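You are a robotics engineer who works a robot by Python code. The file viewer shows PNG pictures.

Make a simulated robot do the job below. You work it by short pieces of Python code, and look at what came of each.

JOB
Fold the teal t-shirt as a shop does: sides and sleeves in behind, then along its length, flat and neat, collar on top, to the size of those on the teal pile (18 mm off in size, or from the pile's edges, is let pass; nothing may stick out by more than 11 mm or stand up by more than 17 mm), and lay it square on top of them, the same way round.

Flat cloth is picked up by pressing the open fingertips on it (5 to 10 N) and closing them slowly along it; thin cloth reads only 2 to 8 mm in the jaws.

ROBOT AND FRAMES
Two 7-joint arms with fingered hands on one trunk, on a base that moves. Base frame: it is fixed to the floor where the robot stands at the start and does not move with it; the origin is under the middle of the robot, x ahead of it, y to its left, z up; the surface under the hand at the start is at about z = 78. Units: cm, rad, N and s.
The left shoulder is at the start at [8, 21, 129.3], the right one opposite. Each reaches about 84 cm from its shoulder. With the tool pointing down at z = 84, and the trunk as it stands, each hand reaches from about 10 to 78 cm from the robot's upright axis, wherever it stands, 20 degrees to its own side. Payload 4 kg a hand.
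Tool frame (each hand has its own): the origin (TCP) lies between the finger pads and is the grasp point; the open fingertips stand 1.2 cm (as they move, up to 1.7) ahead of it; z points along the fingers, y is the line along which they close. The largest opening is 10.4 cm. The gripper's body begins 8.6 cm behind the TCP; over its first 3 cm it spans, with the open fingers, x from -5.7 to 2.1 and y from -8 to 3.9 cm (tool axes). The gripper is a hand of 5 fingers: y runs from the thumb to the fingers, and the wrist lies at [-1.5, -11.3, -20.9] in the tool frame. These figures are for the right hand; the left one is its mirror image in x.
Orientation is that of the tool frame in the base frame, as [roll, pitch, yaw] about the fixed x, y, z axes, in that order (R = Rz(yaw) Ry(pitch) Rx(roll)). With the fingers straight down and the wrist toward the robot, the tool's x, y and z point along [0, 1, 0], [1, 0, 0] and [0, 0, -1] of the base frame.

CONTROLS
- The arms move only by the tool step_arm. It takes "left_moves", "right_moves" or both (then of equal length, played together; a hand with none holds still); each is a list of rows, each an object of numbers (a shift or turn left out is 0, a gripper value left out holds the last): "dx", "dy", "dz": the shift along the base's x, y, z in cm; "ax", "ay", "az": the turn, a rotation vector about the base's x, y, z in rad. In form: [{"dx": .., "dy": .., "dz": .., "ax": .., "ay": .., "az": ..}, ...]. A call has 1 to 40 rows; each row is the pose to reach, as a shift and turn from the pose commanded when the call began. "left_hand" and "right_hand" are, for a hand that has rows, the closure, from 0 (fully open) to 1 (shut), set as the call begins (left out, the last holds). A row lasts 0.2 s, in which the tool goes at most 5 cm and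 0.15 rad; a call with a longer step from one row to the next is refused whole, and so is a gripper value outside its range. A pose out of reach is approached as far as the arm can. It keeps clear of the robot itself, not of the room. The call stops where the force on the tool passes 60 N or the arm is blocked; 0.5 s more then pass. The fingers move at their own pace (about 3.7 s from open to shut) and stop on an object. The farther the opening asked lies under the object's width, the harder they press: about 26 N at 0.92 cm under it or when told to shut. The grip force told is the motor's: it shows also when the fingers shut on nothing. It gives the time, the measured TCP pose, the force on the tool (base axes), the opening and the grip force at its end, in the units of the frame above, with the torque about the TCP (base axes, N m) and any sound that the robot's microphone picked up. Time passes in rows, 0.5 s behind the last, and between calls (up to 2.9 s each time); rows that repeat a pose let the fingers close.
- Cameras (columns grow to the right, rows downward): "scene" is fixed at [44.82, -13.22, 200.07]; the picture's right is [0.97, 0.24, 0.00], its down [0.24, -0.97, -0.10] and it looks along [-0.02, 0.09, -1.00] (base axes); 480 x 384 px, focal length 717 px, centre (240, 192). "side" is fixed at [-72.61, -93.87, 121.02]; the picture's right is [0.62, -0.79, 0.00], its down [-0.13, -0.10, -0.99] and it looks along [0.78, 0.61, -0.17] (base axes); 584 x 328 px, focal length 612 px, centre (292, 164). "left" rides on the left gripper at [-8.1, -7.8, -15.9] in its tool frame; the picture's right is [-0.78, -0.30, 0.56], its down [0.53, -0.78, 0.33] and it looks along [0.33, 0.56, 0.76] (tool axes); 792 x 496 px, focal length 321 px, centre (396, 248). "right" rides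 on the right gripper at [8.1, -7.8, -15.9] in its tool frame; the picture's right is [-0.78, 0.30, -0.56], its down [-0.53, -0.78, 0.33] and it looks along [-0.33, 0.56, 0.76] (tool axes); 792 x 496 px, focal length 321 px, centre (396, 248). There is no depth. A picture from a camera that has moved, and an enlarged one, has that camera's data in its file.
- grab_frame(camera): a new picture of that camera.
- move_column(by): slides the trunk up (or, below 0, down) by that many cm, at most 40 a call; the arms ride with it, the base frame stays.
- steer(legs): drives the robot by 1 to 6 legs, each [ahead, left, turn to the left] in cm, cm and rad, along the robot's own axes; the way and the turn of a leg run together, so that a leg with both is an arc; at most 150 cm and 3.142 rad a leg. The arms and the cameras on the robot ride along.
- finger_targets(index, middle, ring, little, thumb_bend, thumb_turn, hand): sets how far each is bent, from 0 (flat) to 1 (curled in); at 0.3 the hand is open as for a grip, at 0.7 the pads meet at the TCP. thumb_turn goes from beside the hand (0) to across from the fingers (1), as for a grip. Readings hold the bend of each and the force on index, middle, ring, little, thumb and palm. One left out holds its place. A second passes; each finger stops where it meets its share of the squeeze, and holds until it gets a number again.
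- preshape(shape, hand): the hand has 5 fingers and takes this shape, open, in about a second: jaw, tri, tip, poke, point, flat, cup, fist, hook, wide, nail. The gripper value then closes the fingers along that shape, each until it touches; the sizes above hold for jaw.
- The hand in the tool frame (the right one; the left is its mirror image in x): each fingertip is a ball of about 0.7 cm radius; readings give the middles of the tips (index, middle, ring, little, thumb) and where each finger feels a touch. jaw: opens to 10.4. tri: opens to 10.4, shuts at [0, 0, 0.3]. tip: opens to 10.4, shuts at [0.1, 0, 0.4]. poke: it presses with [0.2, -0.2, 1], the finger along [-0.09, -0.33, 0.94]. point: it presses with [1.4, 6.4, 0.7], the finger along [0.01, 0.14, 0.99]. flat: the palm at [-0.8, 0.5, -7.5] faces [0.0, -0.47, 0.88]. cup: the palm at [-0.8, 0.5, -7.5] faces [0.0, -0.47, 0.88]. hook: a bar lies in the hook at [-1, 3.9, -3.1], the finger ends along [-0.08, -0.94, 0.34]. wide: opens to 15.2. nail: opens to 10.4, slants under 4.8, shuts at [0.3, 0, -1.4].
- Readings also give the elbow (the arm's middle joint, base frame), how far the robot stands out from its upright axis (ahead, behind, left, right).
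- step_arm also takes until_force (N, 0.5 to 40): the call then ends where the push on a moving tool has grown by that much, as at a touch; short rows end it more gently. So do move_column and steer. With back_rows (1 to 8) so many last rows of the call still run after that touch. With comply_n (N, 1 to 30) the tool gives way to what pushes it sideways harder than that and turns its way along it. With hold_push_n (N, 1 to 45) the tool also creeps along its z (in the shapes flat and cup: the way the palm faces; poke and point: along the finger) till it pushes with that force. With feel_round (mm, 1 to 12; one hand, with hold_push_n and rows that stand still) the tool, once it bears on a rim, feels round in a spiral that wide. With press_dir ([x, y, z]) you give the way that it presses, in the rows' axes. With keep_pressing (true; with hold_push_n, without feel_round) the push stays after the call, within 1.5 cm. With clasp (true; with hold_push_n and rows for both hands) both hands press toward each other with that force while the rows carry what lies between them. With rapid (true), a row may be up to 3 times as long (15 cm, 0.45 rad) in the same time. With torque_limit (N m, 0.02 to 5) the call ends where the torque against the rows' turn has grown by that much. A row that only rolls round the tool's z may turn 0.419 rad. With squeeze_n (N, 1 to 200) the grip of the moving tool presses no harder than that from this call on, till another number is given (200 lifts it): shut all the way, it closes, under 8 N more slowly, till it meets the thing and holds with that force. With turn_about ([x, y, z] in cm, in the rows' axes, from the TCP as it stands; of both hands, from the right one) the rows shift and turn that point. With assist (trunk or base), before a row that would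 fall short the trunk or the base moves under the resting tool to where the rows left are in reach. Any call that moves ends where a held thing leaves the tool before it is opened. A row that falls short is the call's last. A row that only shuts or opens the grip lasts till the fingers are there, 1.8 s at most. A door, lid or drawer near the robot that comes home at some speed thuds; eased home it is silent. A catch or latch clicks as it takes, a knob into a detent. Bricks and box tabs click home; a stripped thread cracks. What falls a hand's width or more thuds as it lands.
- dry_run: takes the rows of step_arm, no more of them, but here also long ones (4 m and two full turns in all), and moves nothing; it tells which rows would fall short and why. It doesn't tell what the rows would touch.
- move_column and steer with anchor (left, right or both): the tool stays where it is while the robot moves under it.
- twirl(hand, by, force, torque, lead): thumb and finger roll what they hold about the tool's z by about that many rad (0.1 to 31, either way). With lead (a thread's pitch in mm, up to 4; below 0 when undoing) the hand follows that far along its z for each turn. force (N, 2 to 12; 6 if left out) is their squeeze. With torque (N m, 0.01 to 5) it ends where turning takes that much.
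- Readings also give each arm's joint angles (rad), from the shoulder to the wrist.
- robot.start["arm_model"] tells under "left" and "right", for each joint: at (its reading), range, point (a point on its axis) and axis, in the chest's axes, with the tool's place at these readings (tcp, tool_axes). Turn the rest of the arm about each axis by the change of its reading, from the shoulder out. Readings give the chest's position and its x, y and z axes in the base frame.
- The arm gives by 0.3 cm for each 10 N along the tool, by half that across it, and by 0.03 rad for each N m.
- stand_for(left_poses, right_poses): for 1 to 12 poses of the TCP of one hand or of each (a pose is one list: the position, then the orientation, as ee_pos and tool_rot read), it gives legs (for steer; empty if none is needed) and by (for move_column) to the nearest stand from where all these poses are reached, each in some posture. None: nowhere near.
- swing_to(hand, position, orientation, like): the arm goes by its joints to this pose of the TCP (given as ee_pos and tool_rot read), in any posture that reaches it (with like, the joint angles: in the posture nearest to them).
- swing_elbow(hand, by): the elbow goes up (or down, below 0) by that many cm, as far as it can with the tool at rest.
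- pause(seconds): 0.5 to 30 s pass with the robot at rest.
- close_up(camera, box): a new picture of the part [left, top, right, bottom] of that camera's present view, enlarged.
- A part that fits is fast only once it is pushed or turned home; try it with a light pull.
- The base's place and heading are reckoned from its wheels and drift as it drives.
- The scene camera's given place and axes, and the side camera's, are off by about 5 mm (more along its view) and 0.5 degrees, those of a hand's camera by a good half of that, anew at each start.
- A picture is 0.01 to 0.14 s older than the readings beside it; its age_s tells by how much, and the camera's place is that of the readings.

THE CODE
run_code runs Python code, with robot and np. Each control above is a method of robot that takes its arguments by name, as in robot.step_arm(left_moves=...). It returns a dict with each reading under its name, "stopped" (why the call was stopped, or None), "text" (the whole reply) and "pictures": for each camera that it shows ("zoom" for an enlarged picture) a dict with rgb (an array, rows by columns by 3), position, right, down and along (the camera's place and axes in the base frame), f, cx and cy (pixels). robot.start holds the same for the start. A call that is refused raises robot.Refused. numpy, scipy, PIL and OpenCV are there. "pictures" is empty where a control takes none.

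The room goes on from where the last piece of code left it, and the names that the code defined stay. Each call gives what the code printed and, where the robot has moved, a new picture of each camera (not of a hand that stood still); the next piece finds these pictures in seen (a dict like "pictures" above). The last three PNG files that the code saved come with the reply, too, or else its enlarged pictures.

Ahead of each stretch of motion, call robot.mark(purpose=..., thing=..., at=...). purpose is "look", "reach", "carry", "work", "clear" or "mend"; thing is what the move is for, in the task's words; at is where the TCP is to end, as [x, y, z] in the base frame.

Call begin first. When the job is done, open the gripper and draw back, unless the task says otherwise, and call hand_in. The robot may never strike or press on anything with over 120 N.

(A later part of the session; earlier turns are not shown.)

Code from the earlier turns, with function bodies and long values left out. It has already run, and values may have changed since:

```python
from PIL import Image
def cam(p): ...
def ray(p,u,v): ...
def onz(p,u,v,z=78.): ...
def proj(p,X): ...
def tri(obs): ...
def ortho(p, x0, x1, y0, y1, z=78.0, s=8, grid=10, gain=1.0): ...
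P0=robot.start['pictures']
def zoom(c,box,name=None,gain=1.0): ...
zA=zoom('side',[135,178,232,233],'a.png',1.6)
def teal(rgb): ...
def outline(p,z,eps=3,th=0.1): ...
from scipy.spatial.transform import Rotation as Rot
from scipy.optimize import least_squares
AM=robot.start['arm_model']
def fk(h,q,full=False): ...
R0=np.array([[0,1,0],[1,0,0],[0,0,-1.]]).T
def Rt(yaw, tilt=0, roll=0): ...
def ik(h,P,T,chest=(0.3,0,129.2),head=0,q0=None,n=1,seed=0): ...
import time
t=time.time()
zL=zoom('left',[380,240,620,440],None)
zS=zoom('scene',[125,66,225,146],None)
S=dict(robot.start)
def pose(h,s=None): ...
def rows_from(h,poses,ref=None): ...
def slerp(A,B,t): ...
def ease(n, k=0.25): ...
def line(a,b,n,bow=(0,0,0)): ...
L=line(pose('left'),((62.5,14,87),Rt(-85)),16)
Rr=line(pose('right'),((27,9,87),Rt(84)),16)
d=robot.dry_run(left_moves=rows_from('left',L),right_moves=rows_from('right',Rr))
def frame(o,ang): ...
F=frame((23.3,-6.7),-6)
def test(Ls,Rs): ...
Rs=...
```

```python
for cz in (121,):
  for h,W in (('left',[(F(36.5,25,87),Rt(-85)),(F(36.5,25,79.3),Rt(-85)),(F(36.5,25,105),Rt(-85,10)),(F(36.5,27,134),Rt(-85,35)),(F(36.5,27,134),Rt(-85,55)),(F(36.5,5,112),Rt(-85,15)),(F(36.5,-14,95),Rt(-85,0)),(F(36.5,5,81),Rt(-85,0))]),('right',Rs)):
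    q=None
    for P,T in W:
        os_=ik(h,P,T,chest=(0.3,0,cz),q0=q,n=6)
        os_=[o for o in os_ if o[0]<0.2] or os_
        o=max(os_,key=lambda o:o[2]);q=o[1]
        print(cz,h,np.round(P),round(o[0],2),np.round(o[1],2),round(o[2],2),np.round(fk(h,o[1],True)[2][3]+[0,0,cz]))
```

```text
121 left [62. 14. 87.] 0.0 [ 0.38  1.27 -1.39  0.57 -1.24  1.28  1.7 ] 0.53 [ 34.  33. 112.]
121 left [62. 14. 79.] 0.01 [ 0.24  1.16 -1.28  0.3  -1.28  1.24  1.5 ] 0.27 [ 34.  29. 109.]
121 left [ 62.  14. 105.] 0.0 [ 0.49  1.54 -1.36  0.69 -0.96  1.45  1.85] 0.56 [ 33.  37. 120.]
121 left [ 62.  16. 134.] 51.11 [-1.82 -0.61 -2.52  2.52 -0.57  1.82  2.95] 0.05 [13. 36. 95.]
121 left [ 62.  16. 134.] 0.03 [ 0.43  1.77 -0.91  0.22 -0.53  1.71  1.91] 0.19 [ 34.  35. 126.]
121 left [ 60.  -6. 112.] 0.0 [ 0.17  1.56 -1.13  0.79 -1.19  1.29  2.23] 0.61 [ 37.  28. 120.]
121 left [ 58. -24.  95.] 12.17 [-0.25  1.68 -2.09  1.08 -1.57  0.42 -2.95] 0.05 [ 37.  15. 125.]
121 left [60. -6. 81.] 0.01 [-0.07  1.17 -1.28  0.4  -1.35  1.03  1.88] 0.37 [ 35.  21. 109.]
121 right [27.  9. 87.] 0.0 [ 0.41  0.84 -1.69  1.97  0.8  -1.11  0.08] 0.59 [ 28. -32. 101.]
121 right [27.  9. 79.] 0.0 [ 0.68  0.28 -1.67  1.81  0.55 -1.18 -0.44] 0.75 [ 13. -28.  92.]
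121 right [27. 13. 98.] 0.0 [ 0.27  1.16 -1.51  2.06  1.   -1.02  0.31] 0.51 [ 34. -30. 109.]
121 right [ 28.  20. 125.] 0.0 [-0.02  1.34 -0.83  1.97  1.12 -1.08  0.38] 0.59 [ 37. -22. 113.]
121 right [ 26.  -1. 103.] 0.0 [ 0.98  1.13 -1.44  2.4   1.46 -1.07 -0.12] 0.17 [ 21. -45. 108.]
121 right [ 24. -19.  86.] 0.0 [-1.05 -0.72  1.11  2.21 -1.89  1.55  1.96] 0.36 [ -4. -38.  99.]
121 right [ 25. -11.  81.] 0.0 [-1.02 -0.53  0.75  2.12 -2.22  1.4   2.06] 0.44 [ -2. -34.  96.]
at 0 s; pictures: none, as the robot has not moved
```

```python
def show(r,keys=('ee_pos','force','grip_width','gripper_force','finger forces'),hands=('left','right')):
    print('t',r.get('time_s'),'stopped',r.get('stopped'),'chest',r.get('chest position'))
    for h in hands:
        print(' ',h,{k:r.get(h+'_'+k) for k in keys})
def upd(r):
    S.update({k:v for k,v in r.items() if k!='pictures'});return r
def go(L=None,R=None,ref=None,**kw):
    if L is not None: kw['left_moves']=rows_from('left',L,ref and ref.get('left'))
    if R is not None: kw['right_moves']=rows_from('right',R,ref and ref.get('right'))
    r=upd(robot.step_arm(**kw));show(r);return r
robot.mark(purpose='reach',thing='teal t-shirt: left sleeve tip and left hem corner',at=[62.3,13.8,84])
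r=upd(robot.move_column(by=-5));show(r)
L=line(pose('left'),((62.3,13.8,84),Rt(-78)),16,bow=(0,2,2)); Rr=line(pose('right'),((27,9,84),Rt(84)),16,bow=(0,0,2))
d=robot.dry_run(left_moves=rows_from('left',L),right_moves=rows_from('right',Rr)); print(d['text'][:300])
if d['text'].startswith('every'):
    r=go(L,Rr,left_hand=0.65,right_hand=0.65);print(r['text'])
```

```text
t 1.2 stopped None chest [0.29, 0.01, 124.23]
  left {'ee_pos': [58.88, 7.57, 97.42], 'force': [1.1, -1.2, -0.1], 'grip_width': 10.35, 'gripper_force': 0.0, 'finger forces': [0.0, 0.0, 0.0, 0.0, 0.1, 0.0]}
  right {'ee_pos': [36.46, -22.32, 100.23], 'force': [-0.7, 1.6, 0.6], 'grip_width': 10.37, 'gripper_force': 0.0, 'finger forces': [0.1, 0.0, 0.1, 0.1, 0.0, 0.1]}
every row is in reach
left fingertips at the last pose, as now bent (base frame): [[62.8, 8.0, 83.7], [64.5, 8.2, 83.6], [66.2, 8.5, 84.0], [67.6, 9.1, 85.9], [60.9, 19.5, 83.8]]
right fingertips at the last pose, as now bent (base frame): [[26.9, 14.8, 83.7], [28.6, 14.7, 83.6], [30.3, 14.5, 84.0],
t 5.6 stopped None chest [0.28, 0.13, 124.26]
  left {'ee_pos': [62.2, 13.82, 84.0], 'force': [0.6, -0.5, -1.3], 'grip_width': 3.8, 'gripper_force': 0.2, 'finger forces': [0.0, 0.0, 0.1, 0.1, 0.1, 0.0]}
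  right {'ee_pos': [26.88, 8.91, 84.01], 'force': [2.1, 1.2, -0.2], 'grip_width': 3.68, 'gripper_force': 0.1, 'finger forces': [0.0, 0.0, 0.0, 0.1, 0.0, 0.0]}
time_s: 5.6
left_ee_pos: [62.2, 13.82, 84.0]
left_tool_rot: [3.136, -0.004, 0.209]
left_force: [0.6, -0.5, -1.3]
left_moment: [0.0, 0.02, -0.1]
left_grip_width: 3.8
left_gripper_force: 0.2
left_shape: jaw
left_bend: [0.56, 0.56, 0.56, 0.56, 0.55, 1.0]
left_finger forces: [0.0, 0.0, 0.1, 0.1, 0.1, 0.0]
left_fingertips: [[-0.66, 2.51, 0.46], [1.09, 2.48, 0.4], [2.73, 2.63, -0.01], [4.3, 2.83, -1.21], [0.0, -2.6, 0.37]]
left_joint angles: [0.103, 0.942, -0.082, 0.564, 0.716, -1.422, -1.494]
left_elbow: [31.0, 23.5, 105.0]
right_ee_pos: [26.88, 8.91, 84.01]
right_tool_rot: [3.14, -0.003, 3.039]
right_force: [2.1, 1.2, -0.2]
right_moment: [-0.18, 0.52, 0.05]
right_grip_width: 3.68
right_gripper_force: 0.1
right_shape: jaw
right_bend: [0.56, 0.56, 0.56, 0.56, 0.56, 1.0]
right_finger forces: [0.0, 0.0, 0.0, 0.1, 0.0, 0.0]
right_fingertips: [[0.57, 2.45, 0.41], [-1.09, 2.52, 0.26], [-2.67, 2.58, -0.05], [-4.32, 2.81, -1.18], [0.02, -2.68, 0.29]]
right_joint angles: [-1.775, 1.239, 2.121, 1.859, -0.407, -1.365, -1.948]
right_elbow: [0.5, 6.8, 115.5]
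left joints allow a turn about the tool's z of: [0.175, -2.967]
right joints allow a turn about the tool's z of: [0.0, -1.745]
trunk travel left (down, up): [-61.8, 22.2]
robot x, y, heading: [-0.31, -0.3, -0.003]
stands out: [69.0, 27.0, 31.0, 28.0]
chest position: [0.28, 0.13, 124.26]
chest axes: [[1.0, 0.0, -0.0022], [0.0, 1.0, -0.001], [0.0022, 0.001, 1.0]]
at 6 s; pictures: scene, right, left, side
```

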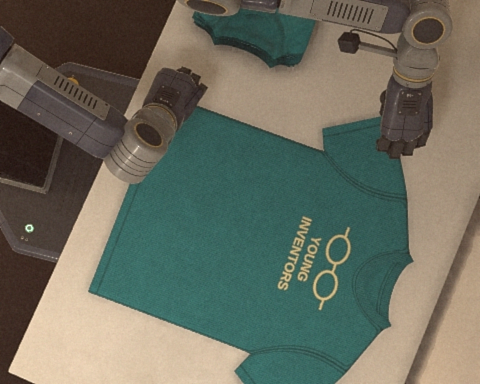

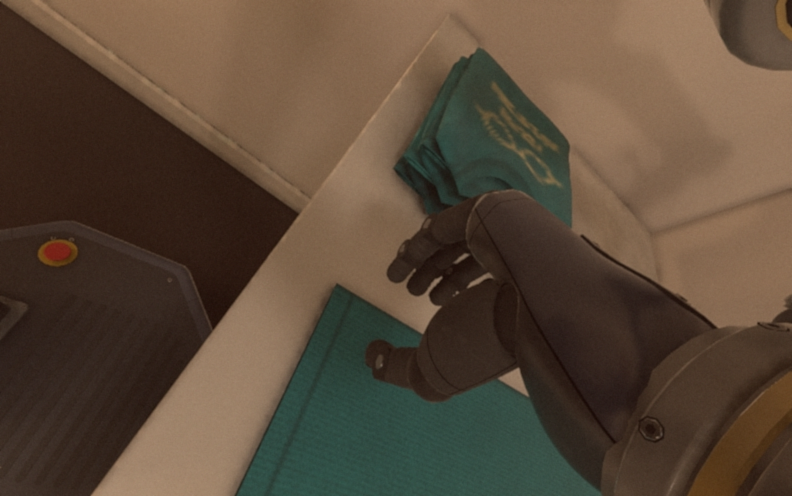

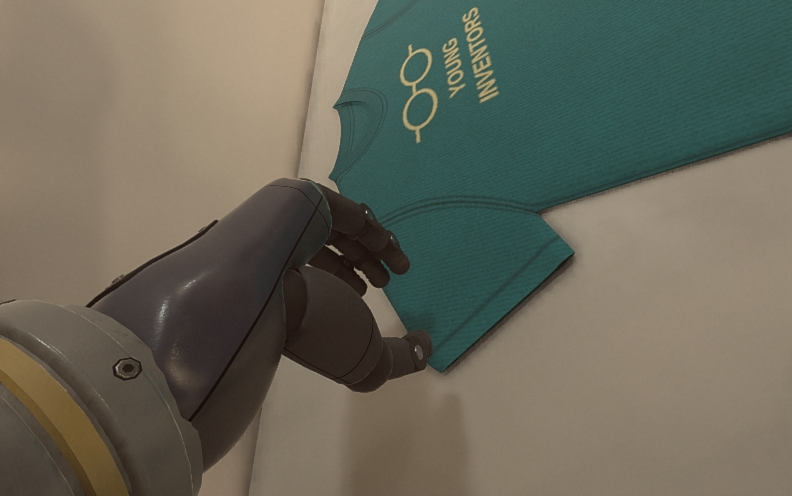

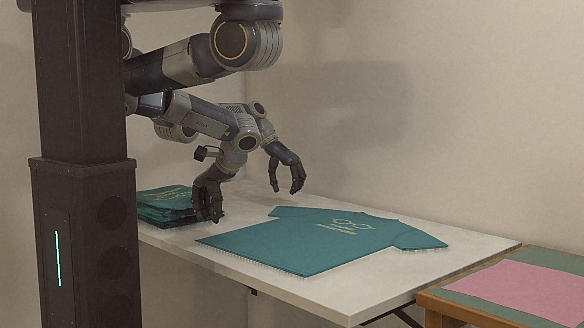

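```python
P1=dict(seen)
zP=zoom('scene',[180,0,330,90],'a.png',1.6)
zR=zoom('right',[370,30,610,230],'b.png',1.8)
I1=ortho(seen['right'],17,37,0,20,z=78.3,s=30,grid=2,gain=1.5)
I2=ortho(seen['left'],50,70,2,22,z=78.3,s=30,grid=2,gain=1.5)
I=Image.new('RGB',(1200,600));I.paste(I1,(0,0));I.paste(I2,(600,0));I.save('c.png')
print(zP['rgb'].shape,zR['rgb'].shape)
print(tri([(seen['left'],443,373),(P0['left'],432,346)]))
print(tri([(seen['left'],574,253),(P0['left'],502,415),(P0['right'],76,89),(seen['scene'],323,128.5)]))
print(tri([(seen['right'],337,283.5),(P0['scene'],165,94.5)]))
```

```text
(384, 480, 3) (496, 792, 3)
(array([63.30681808, 17.03680363, 78.0904543 ]), [array([-2.3,  1.1]), array([1., 1.])])
(array([52.84792477, 12.02970103, 78.29849433]), [array([-2.8,  4.9]), array([0.7, 1.5]), array([ 1.1, -2.4]), array([-2.3,  1.1])])
(array([25.20260767, 11.62589134, 77.62986803]), [array([ 0. , -0.3]), array([0.1, 0.1])])
at 6 s; pictures: a.png, b.png, c.png
```

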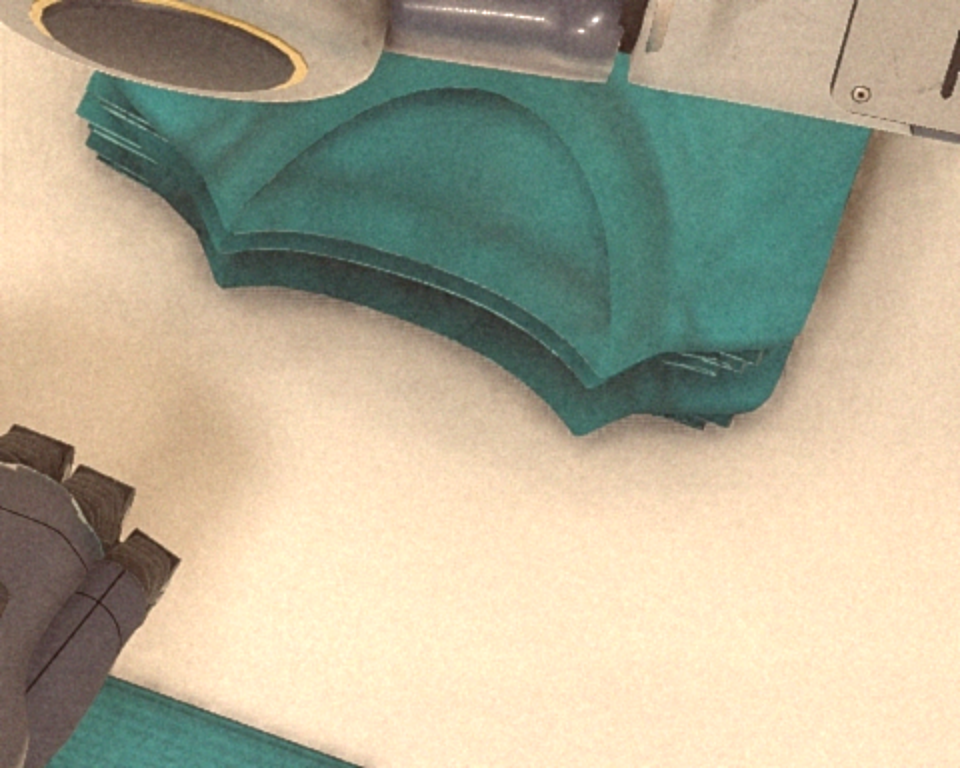

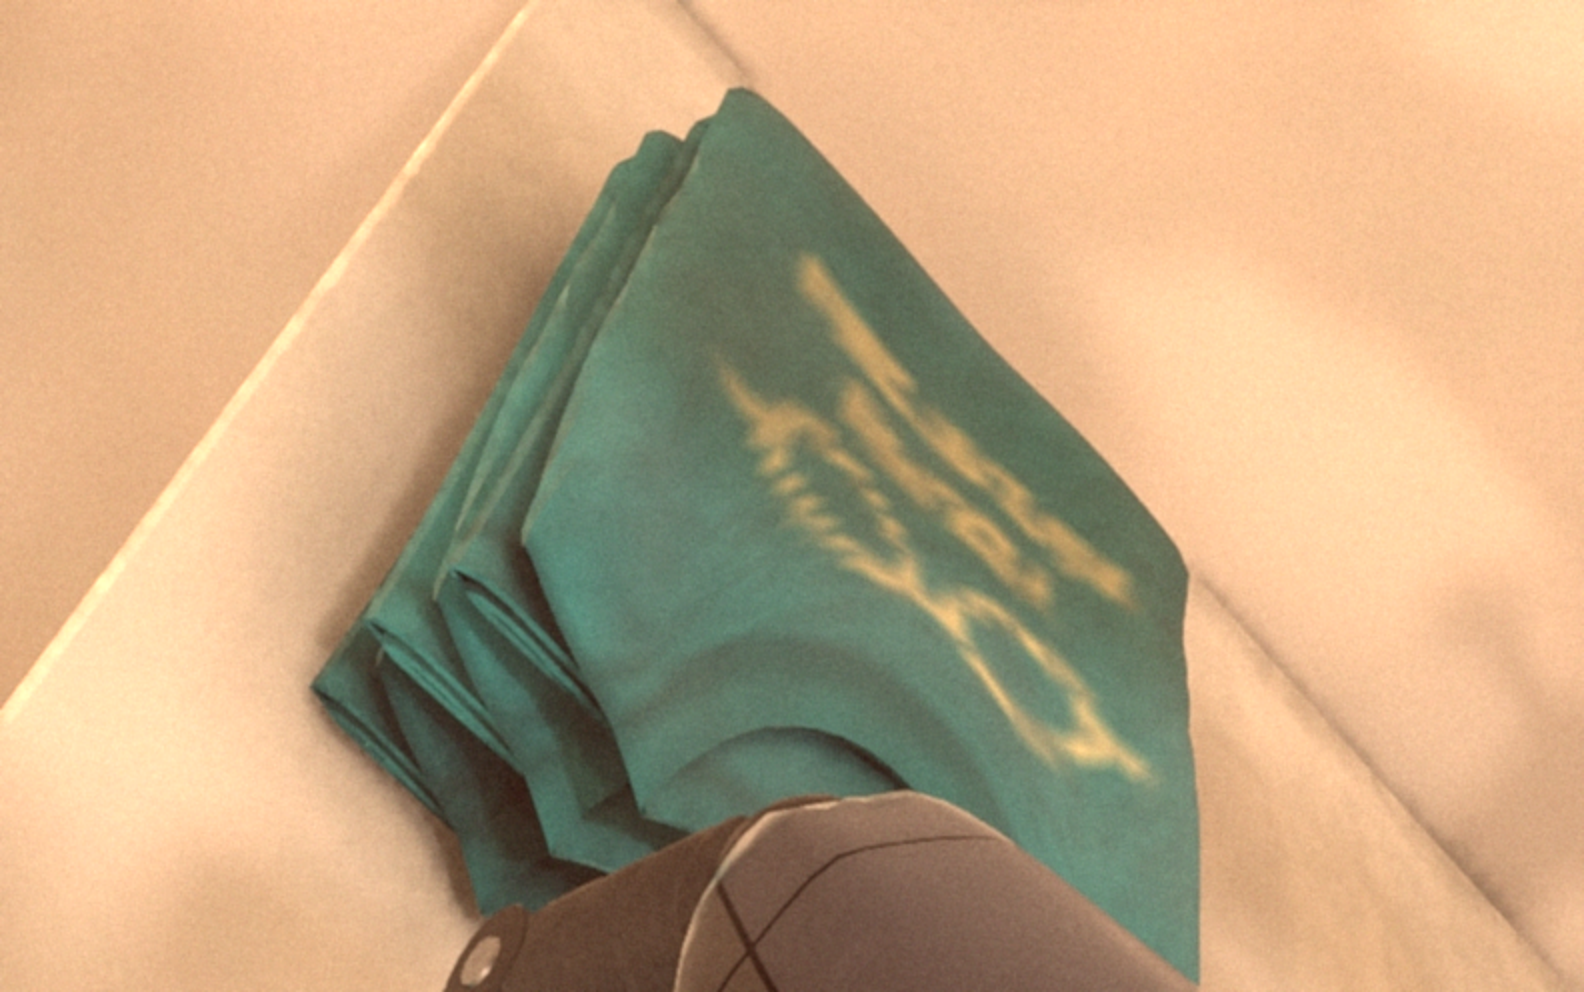

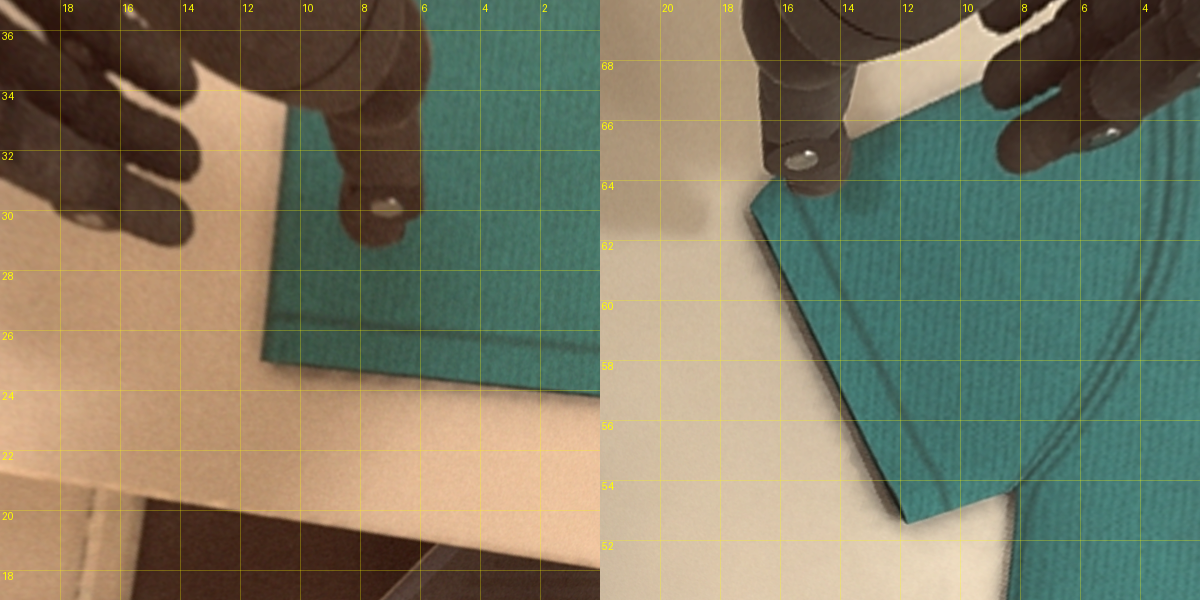

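```python
h=lambda p,u,v:(p,u/2,v/2)
pts={
'top collar peak near':[h(zP,224,235),h(zR,645,810),h(zA,595,380)],
'top collar peak far':[h(zP,594,387),h(zA,990,295)],
'bot collar peak near':[h(zP,220,287),h(zR,482,915),h(zA,598,570)],
'bot collar peak far':[h(zP,577,436),h(zA,1000,480)],
'top hem near':[h(zP,78,115),h(zR,452,570),h(zA,332,420)],
'bot hem near':[h(zP,97,157),h(zR,312,686),h(zA,333,612)],
'top shoulder near':[h(zR,524,540),h(zA,350,360)],
'top shoulder far':[h(zP,795,340),h(zA,1061,228)],
'top fold far':[h(zR,1185,560),h(zA,525,78)],
}
for k,o in pts.items():
    X,e=tri(o);print(k,np.round(X,1),e)
for z in (83.5,84,84.5,85): print(z,'fold near',np.round(onz(zR,738/2,88/2,z),1),'fold far',np.round(onz(zR,1188/2,572/2,z),1))
print('bot far hem',np.round(onz(zP,765/2,405/2,78.5),1),'bot near hem',np.round(onz(zP,97/2,157/2,78.2),1))
Ls=[(F(36,25,79.3),Rt(-78)),(F(36,25,105),Rt(-78,15)),(F(36,27,134),Rt(-78,50)),(F(36,5,112),Rt(-78,15)),(F(36,-14,95),Rt(-78,0)),(F(36,5,81),Rt(-78,0))]
Rs=[(F(2,16,79.3),Rt(84)),(F(2,20,98),Rt(84,10)),(F(2,27,125),Rt(84,40)),(F(2,6,103),Rt(84,15)),(F(2,-12,86),Rt(84,0)),(F(2,-4,81),Rt(84,0))]
d=test(Ls,Rs);print(d.keys())
```

```text
top collar peak near [31.5 22.5 82.7] [array([-2.4, -6.1]), array([-3.9, -7. ]), array([14.3,  1.9])]
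top collar peak far [41.7 20.9 82.9] [array([-4.3, -8.7]), array([11. ,  2.1])]
bot collar peak near [31.2 22.3 78.5] [array([-2.9, -4.8]), array([-1.5, -8.8]), array([14.9,  3.5])]
bot collar peak far [41.6 20.7 78.7] [array([-3.5, -7.3]), array([9.4, 1.7])]
top hem near [26.7 25.1 82.3] [array([ -5., -12.]), array([-4.4, -4.2]), array([19.8,  3.6])]
bot hem near [26.7 25.5 77.9] [array([ -6.8, -11. ]), array([ 1.2, -3.5]), array([18.2,  6.2])]
top shoulder near [27.6 26.4 83.2] [array([  0.8, -11.2]), array([7.7, 4.9])]
top shoulder far [46.5 23.3 83.3] [array([-4.5, -9.3]), array([11.3,  2.1])]
top fold far [50.6 46.5 83. ] [array([  1.9, -10.4]), array([10.1,  6.4])]
83.5 fold near [30.7 45.7 83.5] fold far [49.5 43.6 83.5]
84 fold near [30.3 44.4 84. ] fold far [48.5 42.3 84. ]
84.5 fold near [29.9 43.  84.5] fold far [47.5 41.1 84.5]
85 fold near [29.5 41.7 85. ] fold far [46.6 39.8 85. ]
bot far hem [46.6 22.4 78.5] bot near hem [27.3 24.9 78.2]
right hand would fall short: row 3 (row 3: the arm would meet the robot's body; short by 5.8 cm and 0.105 rad; another posture of the arm reaches the last pose; with assist the robot looks for a place from which the rows are in reach)
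left fingertips at the last pose, as now bent (base frame): [[59.5, -8.1, 80.6], [61.2, -7.7, 80.6], [62.8, -7.5, 81.0], [64.4, -7.4, 82.2], [59.1, -3.0, 80.7]]
right fingertips at the last pose, as now bent (base frame): [[24.5, -8.3, 80.6], [26.2, -8.5, 80.7], [27.8, -8.6, 81.0], [29.4, -8.5, 82.2], [24.6, -13.4, 80.7]]
dict_keys(['stopped', 'text', 'right hand would fall short', 'left fingertips at the last pose, as now bent (base frame)', 'right fingertips at the last pose, as now bent (base frame)', 'pictures'])
at 6 s; pictures: scene, side
```

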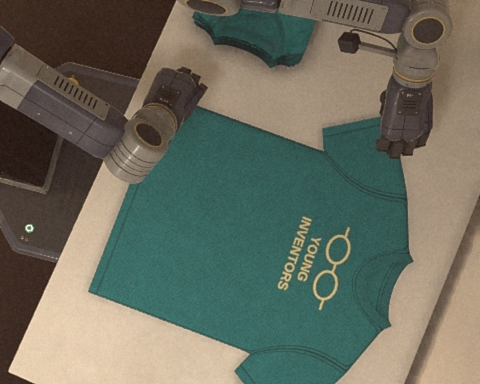

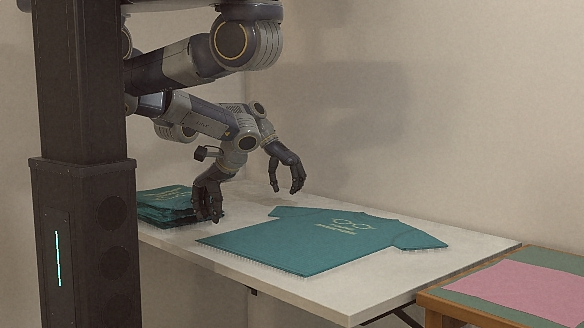

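```python
def quiet(Ls,Rs):
    kw={}
    if Ls: kw['left_moves']=rows_from('left',Ls)
    if Rs: kw['right_moves']=rows_from('right',Rs)
    t=robot.dry_run(**kw)['text']
    return ' | '.join(l[:260] for l in t.split('\n') if 'fingertips' not in l)
for (u,v,z,yaw,tl) in [(2,27,124,84,60),(2,27,124,84,75),(2,22,124,84,50),(2,27,124,60,50),(2,27,124,60,70),(5,27,124,84,60),(2,27,124,100,50),(2,27,124,84,20)]:
    Rs=[(F(2,16,79.3),Rt(84)),(F(2,20,98),Rt(84,tl/3)),(F(u,v,z),Rt(yaw,tl)),(F(2,6,103),Rt(84,tl/3)),(F(2,-12,86),Rt(84,0)),(F(2,-4,81),Rt(84,0))]
    print((u,v,z,yaw,tl),quiet(Ls,Rs))
```

```text
(2, 27, 124, 84, 60) left hand would fall short: row 5 (row 5: the arm would meet the other arm; short by 1.1 cm and 0.017 rad; another posture of the arm reaches the last pose; with assist the robot looks for a place from which the rows are in reach)
(2, 27, 124, 84, 75) right hand would fall short: row 5, 6 (row 5: joint 1, 6 at its end (1 is at the shoulder); short by 21.5 cm and 0.384 rad; another posture of the arm reaches the last pose; with assist the robot looks for a place from which the rows are in reach)
(2, 22, 124, 84, 50) left hand would fall short: row 5 (row 5: the arm would meet the other arm; short by 2.3 cm and 0.017 rad; another posture of the arm reaches the last pose; with assist the robot looks for a place from which the rows are in reach) | right hand would fall short: row 4, 5 (row 4: the arm would meet the robot's body; short by 26.2 cm and 0.576 rad; another posture of the arm reaches the last pose; with assist the robot looks for a place from which the rows are in reach)
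(2, 27, 124, 60, 50) right hand would fall short: row 3, 4, 5, 6 (row 3: the arm would meet the robot's body; short by 23.6 cm and 0.628 rad; another posture of the arm reaches the last pose; with assist the robot looks for a place from which the rows are in reach)
(2, 27, 124, 60, 70) left hand would fall short: row 5, 6 (row 5: the arm would meet the other arm; short by 1.1 cm and 0.017 rad; another posture of the arm reaches the last pose; with assist the robot looks for a place from which the rows are in reach) | right hand would fall short: row 3, 4, 5 (row 3: the arm would meet the robot's body; short by 21.2 cm and 0.716 rad; another posture of the arm reaches the last pose; with assist the robot looks for a place from which the rows are in reach)
(5, 27, 124, 84, 60) left hand would fall short: row 5 (row 5: the arm would meet the other arm; short by 1.1 cm and 0.017 rad; another posture of the arm reaches the last pose; with assist the robot looks for a place from which the rows are in reach)
(2, 27, 124, 100, 50) left hand would fall short: row 5 (row 5: the arm would meet the other arm; short by 1.1 cm and 0.017 rad; another posture of the arm reaches the last pose; with assist the robot looks for a place from which the rows are in reach) | right hand would fall short: row 3, 4, 5 (row 3: the arm would meet the robot's body; short by 9.3 cm and 0.227 rad; another posture of the arm reaches the last pose; with assist the robot looks for a place from which the rows are in reach)
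(2, 27, 124, 84, 20) right hand would fall short: row 3, 4 (row 3: the arm would meet the robot's body; short by 17.7 cm and 0.157 rad; another posture of the arm reaches the last pose; with assist the robot looks for a place from which the rows are in reach)
at 6 s; pictures: scene, side
```

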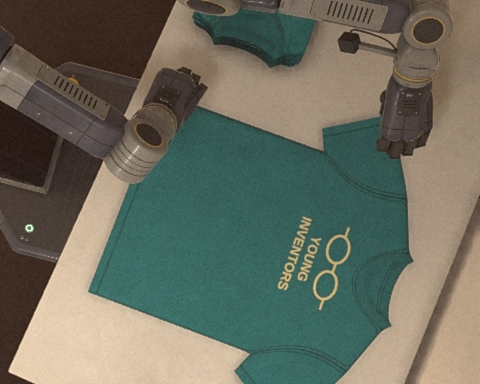

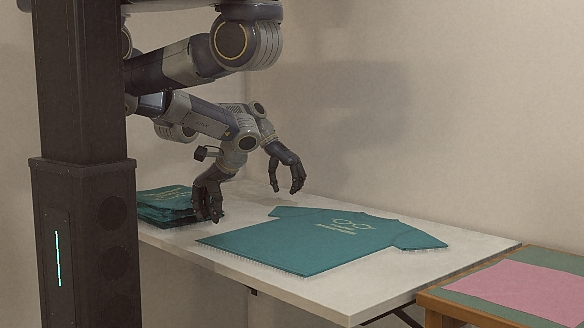

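```python
def jac(hn,q):
    p,t=fk(hn,q);J=np.zeros((6,7))
    for i in range(7):
        d=np.array(q,float);d[i]+=1e-5;p2,t2=fk(hn,d)
        J[:3,i]=(p2-p)/1e-5;J[3:,i]=30*Rot.from_matrix(t2@t.T).as_rotvec()/1e-5
    return J
q=np.array(S['right_joint angles']);rg=np.array(AM['right']['range'])
p0,t0=fk('right',q);prev=None
for k in range(160):
    J=jac('right',q);n=np.linalg.svd(J)[2][-1]
    if prev is None:
        e0=fk('right',q,True)[2][3];e1=fk('right',q+0.01*n,True)[2][3]
        if e1[2]>e0[2]: n=-n
    elif n@prev<0: n=-n
    prev=n;q=q+0.06*n
    p,t=fk('right',q);q=q+np.linalg.pinv(jac('right',q))@np.r_[p0-p,30*Rot.from_matrix(t0@t.T).as_rotvec()]
    if k%8==0: print(k,np.round(q,2),np.round(fk('right',q,True)[2][3]+[0.3,0,124.2]),round(np.min(np.minimum(q-rg[:,0],rg[:,1]-q)),2))
```

```text
0 [-1.79  1.21  2.1   1.86 -0.39 -1.38 -1.91] [  0.   6. 114.] 0.07
8 [-1.94  0.95  1.95  1.86 -0.21 -1.47 -1.63] [ -3.   1. 107.] -0.07
16 [-2.06  0.67  1.82  1.86 -0.02 -1.5  -1.34] [ -3.  -5. 101.] -0.2
24 [-2.17  0.39  1.69  1.86  0.18 -1.47 -1.05] [ -0. -13.  96.] -0.3
32 [-2.21  0.1   1.52  1.86  0.35 -1.4  -0.78] [  5. -20.  94.] -0.35
40 [-1.93  0.02  1.18  1.86  0.4  -1.37 -0.7 ] [  6. -22.  94.] -0.06
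48 [-1.59  0.01  0.84  1.86  0.4  -1.37 -0.69] [  7. -22.  94.] 0.27
56 [-1.26  0.01  0.49  1.86  0.41 -1.36 -0.69] [  7. -22.  94.] 0.61
64 [-0.92  0.01  0.15  1.86  0.41 -1.36 -0.68] [  7. -22.  94.] 0.64
72 [-0.58  0.01 -0.19  1.86  0.41 -1.36 -0.68] [  7. -22.  94.] 0.65
80 [-0.24  0.01 -0.53  1.86  0.41 -1.36 -0.68] [  7. -22.  94.] 0.65
88 [ 0.1   0.01 -0.87  1.86  0.42 -1.36 -0.67] [  7. -22.  94.] 0.65
96 [ 0.43  0.02 -1.21  1.86  0.42 -1.35 -0.66] [  7. -23.  94.] 0.65
104 [ 0.69  0.12 -1.55  1.86  0.48 -1.31 -0.57] [ 10. -25.  94.] 0.7
112 [ 0.63  0.42 -1.71  1.86  0.61 -1.16 -0.3 ] [ 17. -30.  97.] 0.71
120 [ 0.52  0.71 -1.84  1.86  0.7  -0.98 -0.03] [ 24. -33. 102.] 0.71
128 [ 0.39  0.98 -1.97  1.86  0.74 -0.78  0.25] [ 31. -32. 108.] 0.59
136 [ 0.26  1.22 -2.11  1.86  0.69 -0.6   0.57] [ 35. -30. 115.] 0.45
144 [ 0.12  1.41 -2.24  1.86  0.55 -0.47  0.92] [ 37. -26. 121.] 0.32
152 [ 0.01  1.53 -2.36  1.86  0.35 -0.4   1.29] [ 38. -23. 125.] 0.2
at 6 s; pictures: none, as the robot has not moved
```

```python
from scipy.interpolate import PchipInterpolator as PC
def spline(W,n,k=0.2,wts=None):
    W=np.array(W,float)
    s=np.r_[0,np.cumsum(wts if wts is not None else np.linalg.norm(np.diff(W[:,:3],axis=0),axis=1))];s/=s[-1]
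    return PC(s,W)(ease(n,k))
def P5(A,Fr=None): return [((Fr or F)(*a[:3]),Rt(*a[3:])) for a in A]
# columns: u v z yaw tilt | u v z yaw tilt
def both(W,n,k=0.2):
    A=spline(W,n,k);return P5(A[:,:5]),P5(A[:,5:])
def mk(tl,tr,yr=84,vt=30):
    lift=[[36,24.5,79.3,-78,0, 2,15.8,79.3,84,0],
      [36,24.5,88,-78,0, 2,17,83.5,84,0],
      [36,24,100,-78,tl*.25, 2,20,92,84,tr*.25],
      [36,25,118,-78,tl*.7, 2,24,109,yr,tr*.75],
      [36,vt,131.5,-78,tl, 2,vt,122.3,yr,tr]]
    down=[lift[-1],
      [36,vt-10,125,-78,tl*.85, 2,vt-9.5,115.8,yr,tr*.85],
      [36,vt-26,110,-78,tl*.4, 2,vt-24,101,84,tr*.4],
      [36,vt-40.5,92.5,-78,0, 2,vt-39.5,83.5,84,0]]
    fold=[down[-1],[36,-3,90,-78,0,2,-7.5,83,84,0],[36,4.5,81,-78,0,2,-4,80.5,84,0]]
    return lift,down,fold
for args in [(50,60),(50,50),(50,65,95),(50,55,92)]:
    lift,down,fold=mk(*args)
    L1,R1=both(lift,15);L2,R2=both(down,17);L3,R3=both(fold,5)
    print(args,quiet(P5([lift[0][:5]])+L1+L2+L3,P5([lift[0][5:]])+R1+R2+R3))
```

```text
(50, 60) right hand would fall short: row 27, 28, 29, 30, 31, 32, 33, 34, 35, 36, 37, 38 (row 27: joint 1, 6 at its end (1 is at the shoulder); short by 3.0 cm and 0.052 rad; another posture of the arm reaches the last pose; with assist the robot looks for a place from
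(50, 50) right hand would fall short: row 21, 22, 23, 24, 25, 26, 27, 28 (row 21: the arm would meet the robot's body; short by 2.3 cm and 0.035 rad; another posture of the arm reaches the last pose; with assist the robot looks for a place from which the rows are in re
(50, 65, 95) right hand would fall short: row 11, 12, 13, 14, 15, 16, 17, 18, 19, 20, 21, 22, 23, 24, 25, 26 (row 11: the arm would meet the robot's body; short by 2.1 cm and 0.07 rad; another posture of the arm reaches the last pose; with assist the robot looks for a plac
(50, 55, 92) every row is in reach
at 6 s; pictures: scene, side
```

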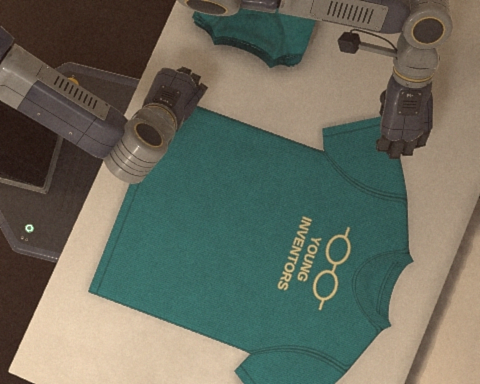

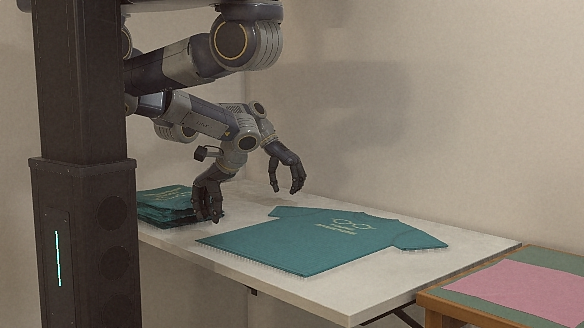

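```python
q0=np.array(S['right_joint angles'])
for q1 in ([0.63,0.42,-1.71,1.86,0.61,-1.16,-0.3],[0.52,0.71,-1.84,1.86,0.7,-0.98,-0.03],[-0.58,0.01,-0.19,1.86,0.41,-1.36,-0.68],[-1.26,0.01,0.49,1.86,0.41,-1.36,-0.69]):
    print(q1)
    for t in np.linspace(0,1,7):
        p,T,pts_=fk('right',q0+(np.array(q1)-q0)*t,True)
        print('   ',np.round(p+[0.3,0,124.2]),np.round(T[:,2],2),np.round(pts_[3]+[0.3,0,124.2]))
```

```text
[0.63, 0.42, -1.71, 1.86, 0.61, -1.16, -0.3]
    [27.  9. 84.] [ 0.  0. -1.] [  1.   7. 115.]
    [ 51.   3. 102.] [ 0.49  0.03 -0.87] [ 11.   6. 111.]
    [ 59.  -1. 119.] [ 0.79 -0.03 -0.61] [ 20.  -0. 106.]
    [ 58.   2. 124.] [ 0.89 -0.02 -0.46] [ 25.  -9. 103.]
    [ 54.   7. 114.] [ 0.81  0.03 -0.58] [ 26. -19. 100.]
    [44.  9. 97.] [ 0.51  0.03 -0.86] [ 22. -26.  98.]
    [27.  9. 84.] [ 0. -0. -1.] [ 17. -30.  97.]
[0.52, 0.71, -1.84, 1.86, 0.7, -0.98, -0.03]
    [27.  9. 84.] [ 0.  0. -1.] [  1.   7. 115.]
    [ 51.   5. 104.] [ 0.52  0.09 -0.85] [ 11.   6. 112.]
    [ 58.   2. 126.] [ 0.84  0.09 -0.53] [ 20.   1. 108.]
    [ 55.   8. 134.] [ 0.93  0.17 -0.32] [ 27.  -7. 106.]
    [ 50.  15. 124.] [ 0.85  0.28 -0.45] [ 30. -17. 104.]
    [ 42.  16. 103.] [ 0.56  0.21 -0.8 ] [ 29. -26. 103.]
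    [27.  9. 84.] [ 0. -0. -1.] [ 24. -33. 102.]
[-0.58, 0.01, -0.19, 1.86, 0.41, -1.36, -0.68]
    [27.  9. 84.] [ 0.  0. -1.] [  1.   7. 115.]
    [42.  5. 91.] [ 0.28 -0.01 -0.96] [  6.   5. 109.]
    [50.  2. 98.] [ 0.48 -0.04 -0.88] [ 10.   1. 104.]
    [ 51.   3. 101.] [ 0.56 -0.04 -0.83] [13. -5. 99.]
    [48.  5. 98.] [ 0.52 -0.01 -0.85] [ 13. -12.  96.]
    [40.  7. 91.] [ 0.33  0.01 -0.94] [ 11. -18.  95.]
    [27.  9. 84.] [ 0.  0. -1.] [  7. -22.  94.]
[-1.26, 0.01, 0.49, 1.86, 0.41, -1.36, -0.69]
    [27.  9. 84.] [ 0.  0. -1.] [  1.   7. 115.]
    [37.  6. 88.] [ 0.19 -0.01 -0.98] [  3.   5. 109.]
    [43.  5. 92.] [ 0.33  0.   -0.94] [  5.   1. 104.]
    [44.  6. 94.] [ 0.4   0.03 -0.92] [  7.  -4. 100.]
    [42.  8. 94.] [ 0.37  0.06 -0.93] [  8. -10.  96.]
    [36. 10. 90.] [ 0.24  0.06 -0.97] [  8. -16.  95.]
    [27.  9. 84.] [ 0.01  0.01 -1.  ] [  7. -22.  94.]
at 6 s; pictures: none, as the robot has not moved
```

```python
robot.mark(purpose='reach',thing='teal t-shirt: left hem corner',at=[26.6,8.25,83])
eul=lambda T:Rot.from_matrix(T).as_euler('xyz').tolist()
for like in ([0.69,0.15,-1.58,1.86,0.5,-1.3,-0.55],[0.1,0.01,-0.87,1.86,0.42,-1.36,-0.67],[-0.58,0.01,-0.19,1.86,0.41,-1.36,-0.68],[-1.26,0.01,0.49,1.86,0.41,-1.36,-0.69]):
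    try:
        r=upd(robot.swing_to(hand='right',position=[26.6,8.25,83],orientation=eul(Rt(84)),like=like));show(r);print(r['right_joint angles'],r['right_elbow']);break
    except robot.Refused as e: print('refused',like,e)
for args in [(50,60),(50,40),(50,50)]:
    lift,down,fold=mk(*args)
    L1,R1=both(lift,15);L2,R2=both(down,17);L3,R3=both(fold,5)
    print(args,quiet(P5([lift[0][:5]])+L1+L2+L3,P5([lift[0][5:]])+R1+R2+R3))
```

```text
refused [0.69, 0.15, -1.58, 1.86, 0.5, -1.3, -0.55] it found no way there; nothing moved
t 11.3 stopped None chest [0.3, 0.05, 124.27]
  left {'ee_pos': [62.2, 13.77, 84.0], 'force': [0.2, -0.2, -1.1], 'grip_width': 3.8, 'gripper_force': 0.0, 'finger forces': [0.0, 0.0, 0.0, 0.0, 0.0, 0.0]}
  right {'ee_pos': [26.61, 8.21, 83.04], 'force': [1.4, 0.7, -0.3], 'grip_width': 3.68, 'gripper_force': 0.1, 'finger forces': [0.0, 0.0, 0.0, 0.1, 0.1, 0.1]}
[0.108, -0.035, -0.848, 1.857, 0.394, -1.342, -0.723] [5.5, -22.2, 94.3]
(50, 60) every row is in reach
(50, 40) every row is in reach
(50, 50) every row is in reach
at 11 s; pictures: scene, right, side
```

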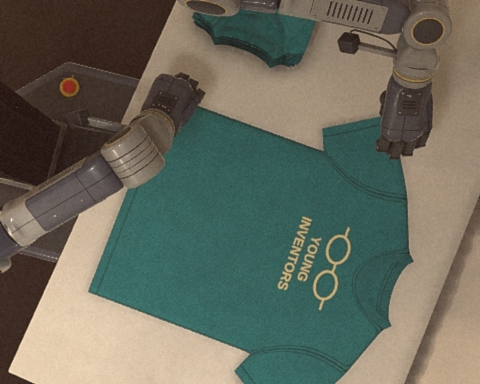

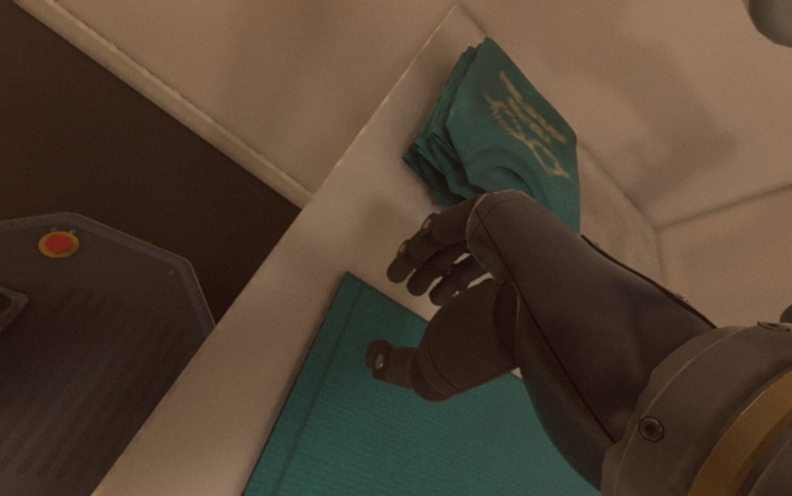

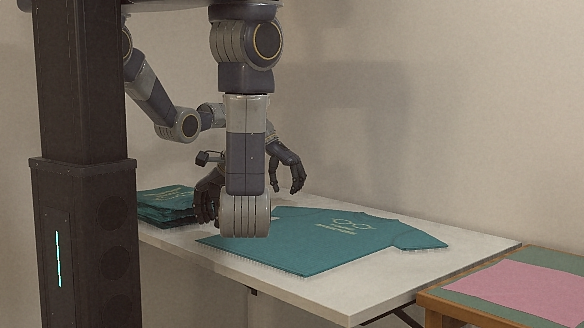

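```python
robot.mark(purpose='reach',thing='teal t-shirt: left sleeve tip and left hem corner',at=[62.75,13.15,79.3])
gL=((62.75,13.15,80.0),Rt(-78));gR=((26.6,8.25,80.0),Rt(84))
r=go(line(pose('left'),gL,5),line(pose('right'),gR,5))
still=lambda n:[dict(dx=0.0)]*n
r=upd(robot.step_arm(left_moves=still(8),right_moves=still(8),hold_push_n=7));print(r['text'])
def handzoom(hn,name,gain=1.7):
    return zoom(hn,[300,200,540,400] if hn=='left' else [252,200,492,400],None)
def pair(name,gain=1.7):
    ims=[np.clip(handzoom(k,None)['rgb'].astype(float)*gain,0,255).astype(np.uint8) for k in ('left','right')]
    Image.fromarray(np.hstack(ims)).save(name)
pair('a.png')
```

```text
t 12.7 stopped None chest [0.3, 0.06, 124.27]
  left {'ee_pos': [62.7, 13.13, 80.02], 'force': [0.0, -1.6, -0.1], 'grip_width': 3.8, 'gripper_force': 0.2, 'finger forces': [0.0, 0.1, 0.0, 0.0, 0.1, 0.0]}
  right {'ee_pos': [26.64, 8.24, 79.94], 'force': [1.3, 0.1, 0.1], 'grip_width': 3.68, 'gripper_force': 0.0, 'finger forces': [0.0, 0.0, 0.0, 0.1, 0.0, 0.1]}
time_s: 14.8
left_ee_pos: [62.78, 13.04, 79.33]
left_tool_rot: [3.136, 0.0, 0.209]
left_force: [-0.6, 0.1, 7.2]
left_mean force: [-0.45, -0.16, 4.89]
left_moment: [-0.05, -0.02, -0.09]
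left_grip_width: 3.52
left_gripper_force: 0.1
left_shape: jaw
left_bend: [0.56, 0.56, 0.56, 0.56, 0.56, 1.0]
left_finger forces: [0.0, 0.0, 0.1, 0.0, 0.1, 0.0]
left_fingertips: [[-0.66, 2.51, 0.46], [1.09, 2.48, 0.4], [2.73, 2.63, -0.01], [4.3, 2.83, -1.21], [0.0, -2.6, 0.37]]
left_joint angles: [0.075, 1.025, -0.061, 0.257, 0.738, -1.248, -1.634]
left_elbow: [32.5, 22.9, 107.0]
right_ee_pos: [26.61, 8.28, 79.23]
right_tool_rot: [3.142, 0.0, 3.04]
right_force: [2.7, 1.4, 7.0]
right_mean force: [2.17, 0.68, 4.75]
right_moment: [-0.32, 0.35, 0.17]
right_grip_width: 3.75
right_gripper_force: 0.2
right_shape: jaw
right_bend: [0.56, 0.56, 0.56, 0.56, 0.55, 1.0]
right_finger forces: [0.1, 0.1, 0.0, 0.1, 0.0, 0.1]
right_fingertips: [[0.57, 2.45, 0.41], [-1.06, 2.48, 0.44], [-2.67, 2.58, -0.05], [-4.32, 2.81, -1.18], [0.02, -2.68, 0.29]]
right_joint angles: [0.113, -0.08, -0.819, 1.749, 0.401, -1.236, -0.824]
right_elbow: [4.1, -22.0, 94.5]
left joints allow a turn about the tool's z of: [0.0, -2.793]
right joints allow a turn about the tool's z of: [1.222, -2.269]
trunk travel left (down, up): [-61.8, 22.2]
robot x, y, heading: [-0.31, -0.3, -0.003]
stands out: [69.0, 27.0, 30.0, 29.0]
chest position: [0.12, 0.03, 124.28]
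chest axes: [[1.0, 0.0, -0.0009], [0.0, 1.0, -0.0002], [0.0009, 0.0002, 1.0]]
at 15 s; pictures: scene, right, left, side, a.png
```

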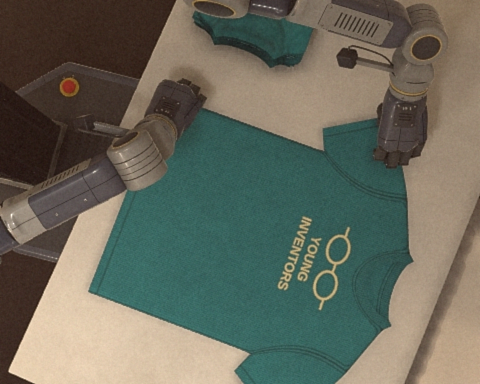

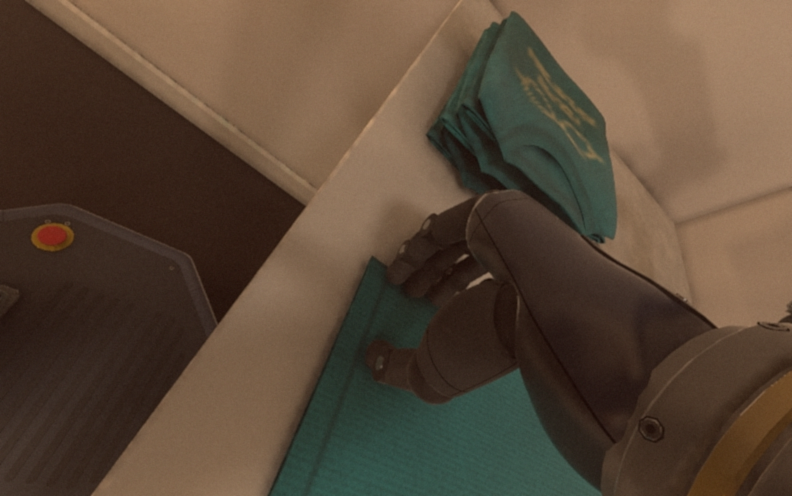

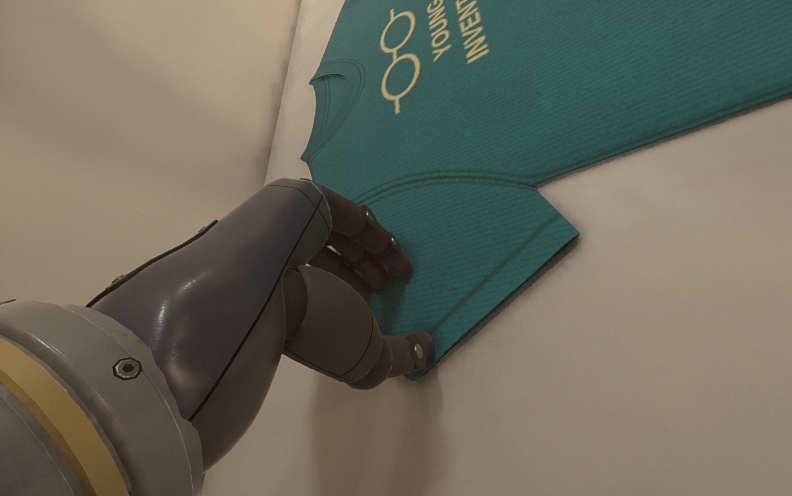

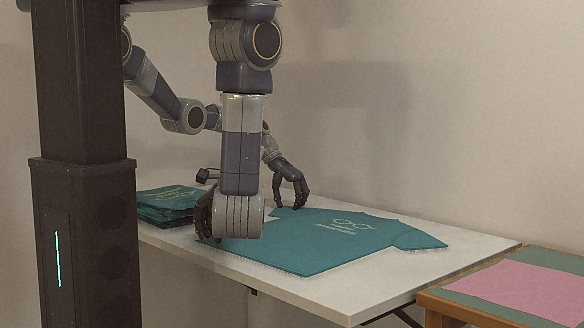

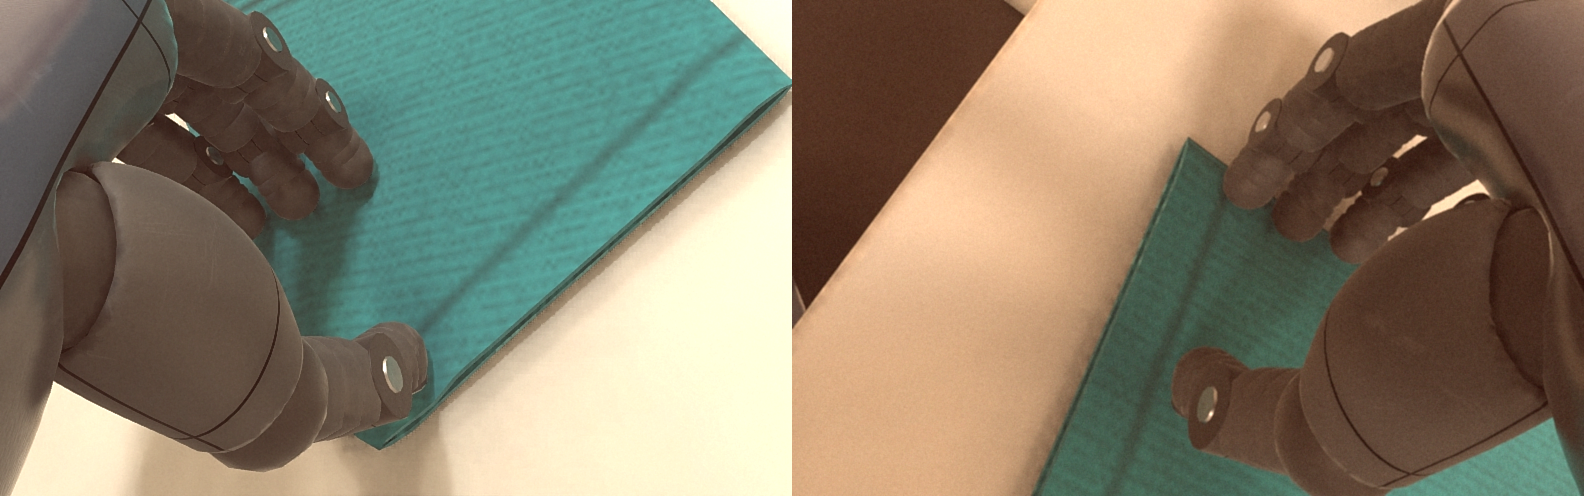

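```python
robot.mark(purpose='work',thing='teal t-shirt: pinch up sleeve tip and hem corner',at=[62.75,13.1,79.3])
r=upd(robot.step_arm(left_moves=still(9),right_moves=still(9),hold_push_n=7,left_hand=1,right_hand=1));show(r)
print(r['left_fingertips'],r['right_fingertips'])
pair('a.png')
```

```text
t 18.4 stopped None chest [0.12, -0.0, 124.28]
  left {'ee_pos': [62.78, 13.04, 79.36], 'force': [0.3, 0.2, 7.5], 'grip_width': 0.0, 'gripper_force': 26.6, 'finger forces': [0.1, 0.0, 0.0, 0.0, 0.0, 0.1]}
  right {'ee_pos': [26.6, 8.19, 79.26], 'force': [2.6, 0.7, 6.6], 'grip_width': 0.0, 'gripper_force': 26.1, 'finger forces': [0.1, 0.0, 0.0, 0.0, 0.1, 0.0]}
[[-0.72, 0.5, 0.45], [1.01, 0.44, 0.36], [2.71, -0.06, 0.14], [4.23, 0.22, -1.25], [-0.09, -0.81, 0.4]] [[0.6, 0.11, 0.34], [-1.18, 0.08, 0.24], [-2.76, -0.05, 0.12], [-4.32, 0.23, -1.26], [0.0, -1.03, 0.34]]
at 19 s; pictures: scene, right, left, side, a.png
```

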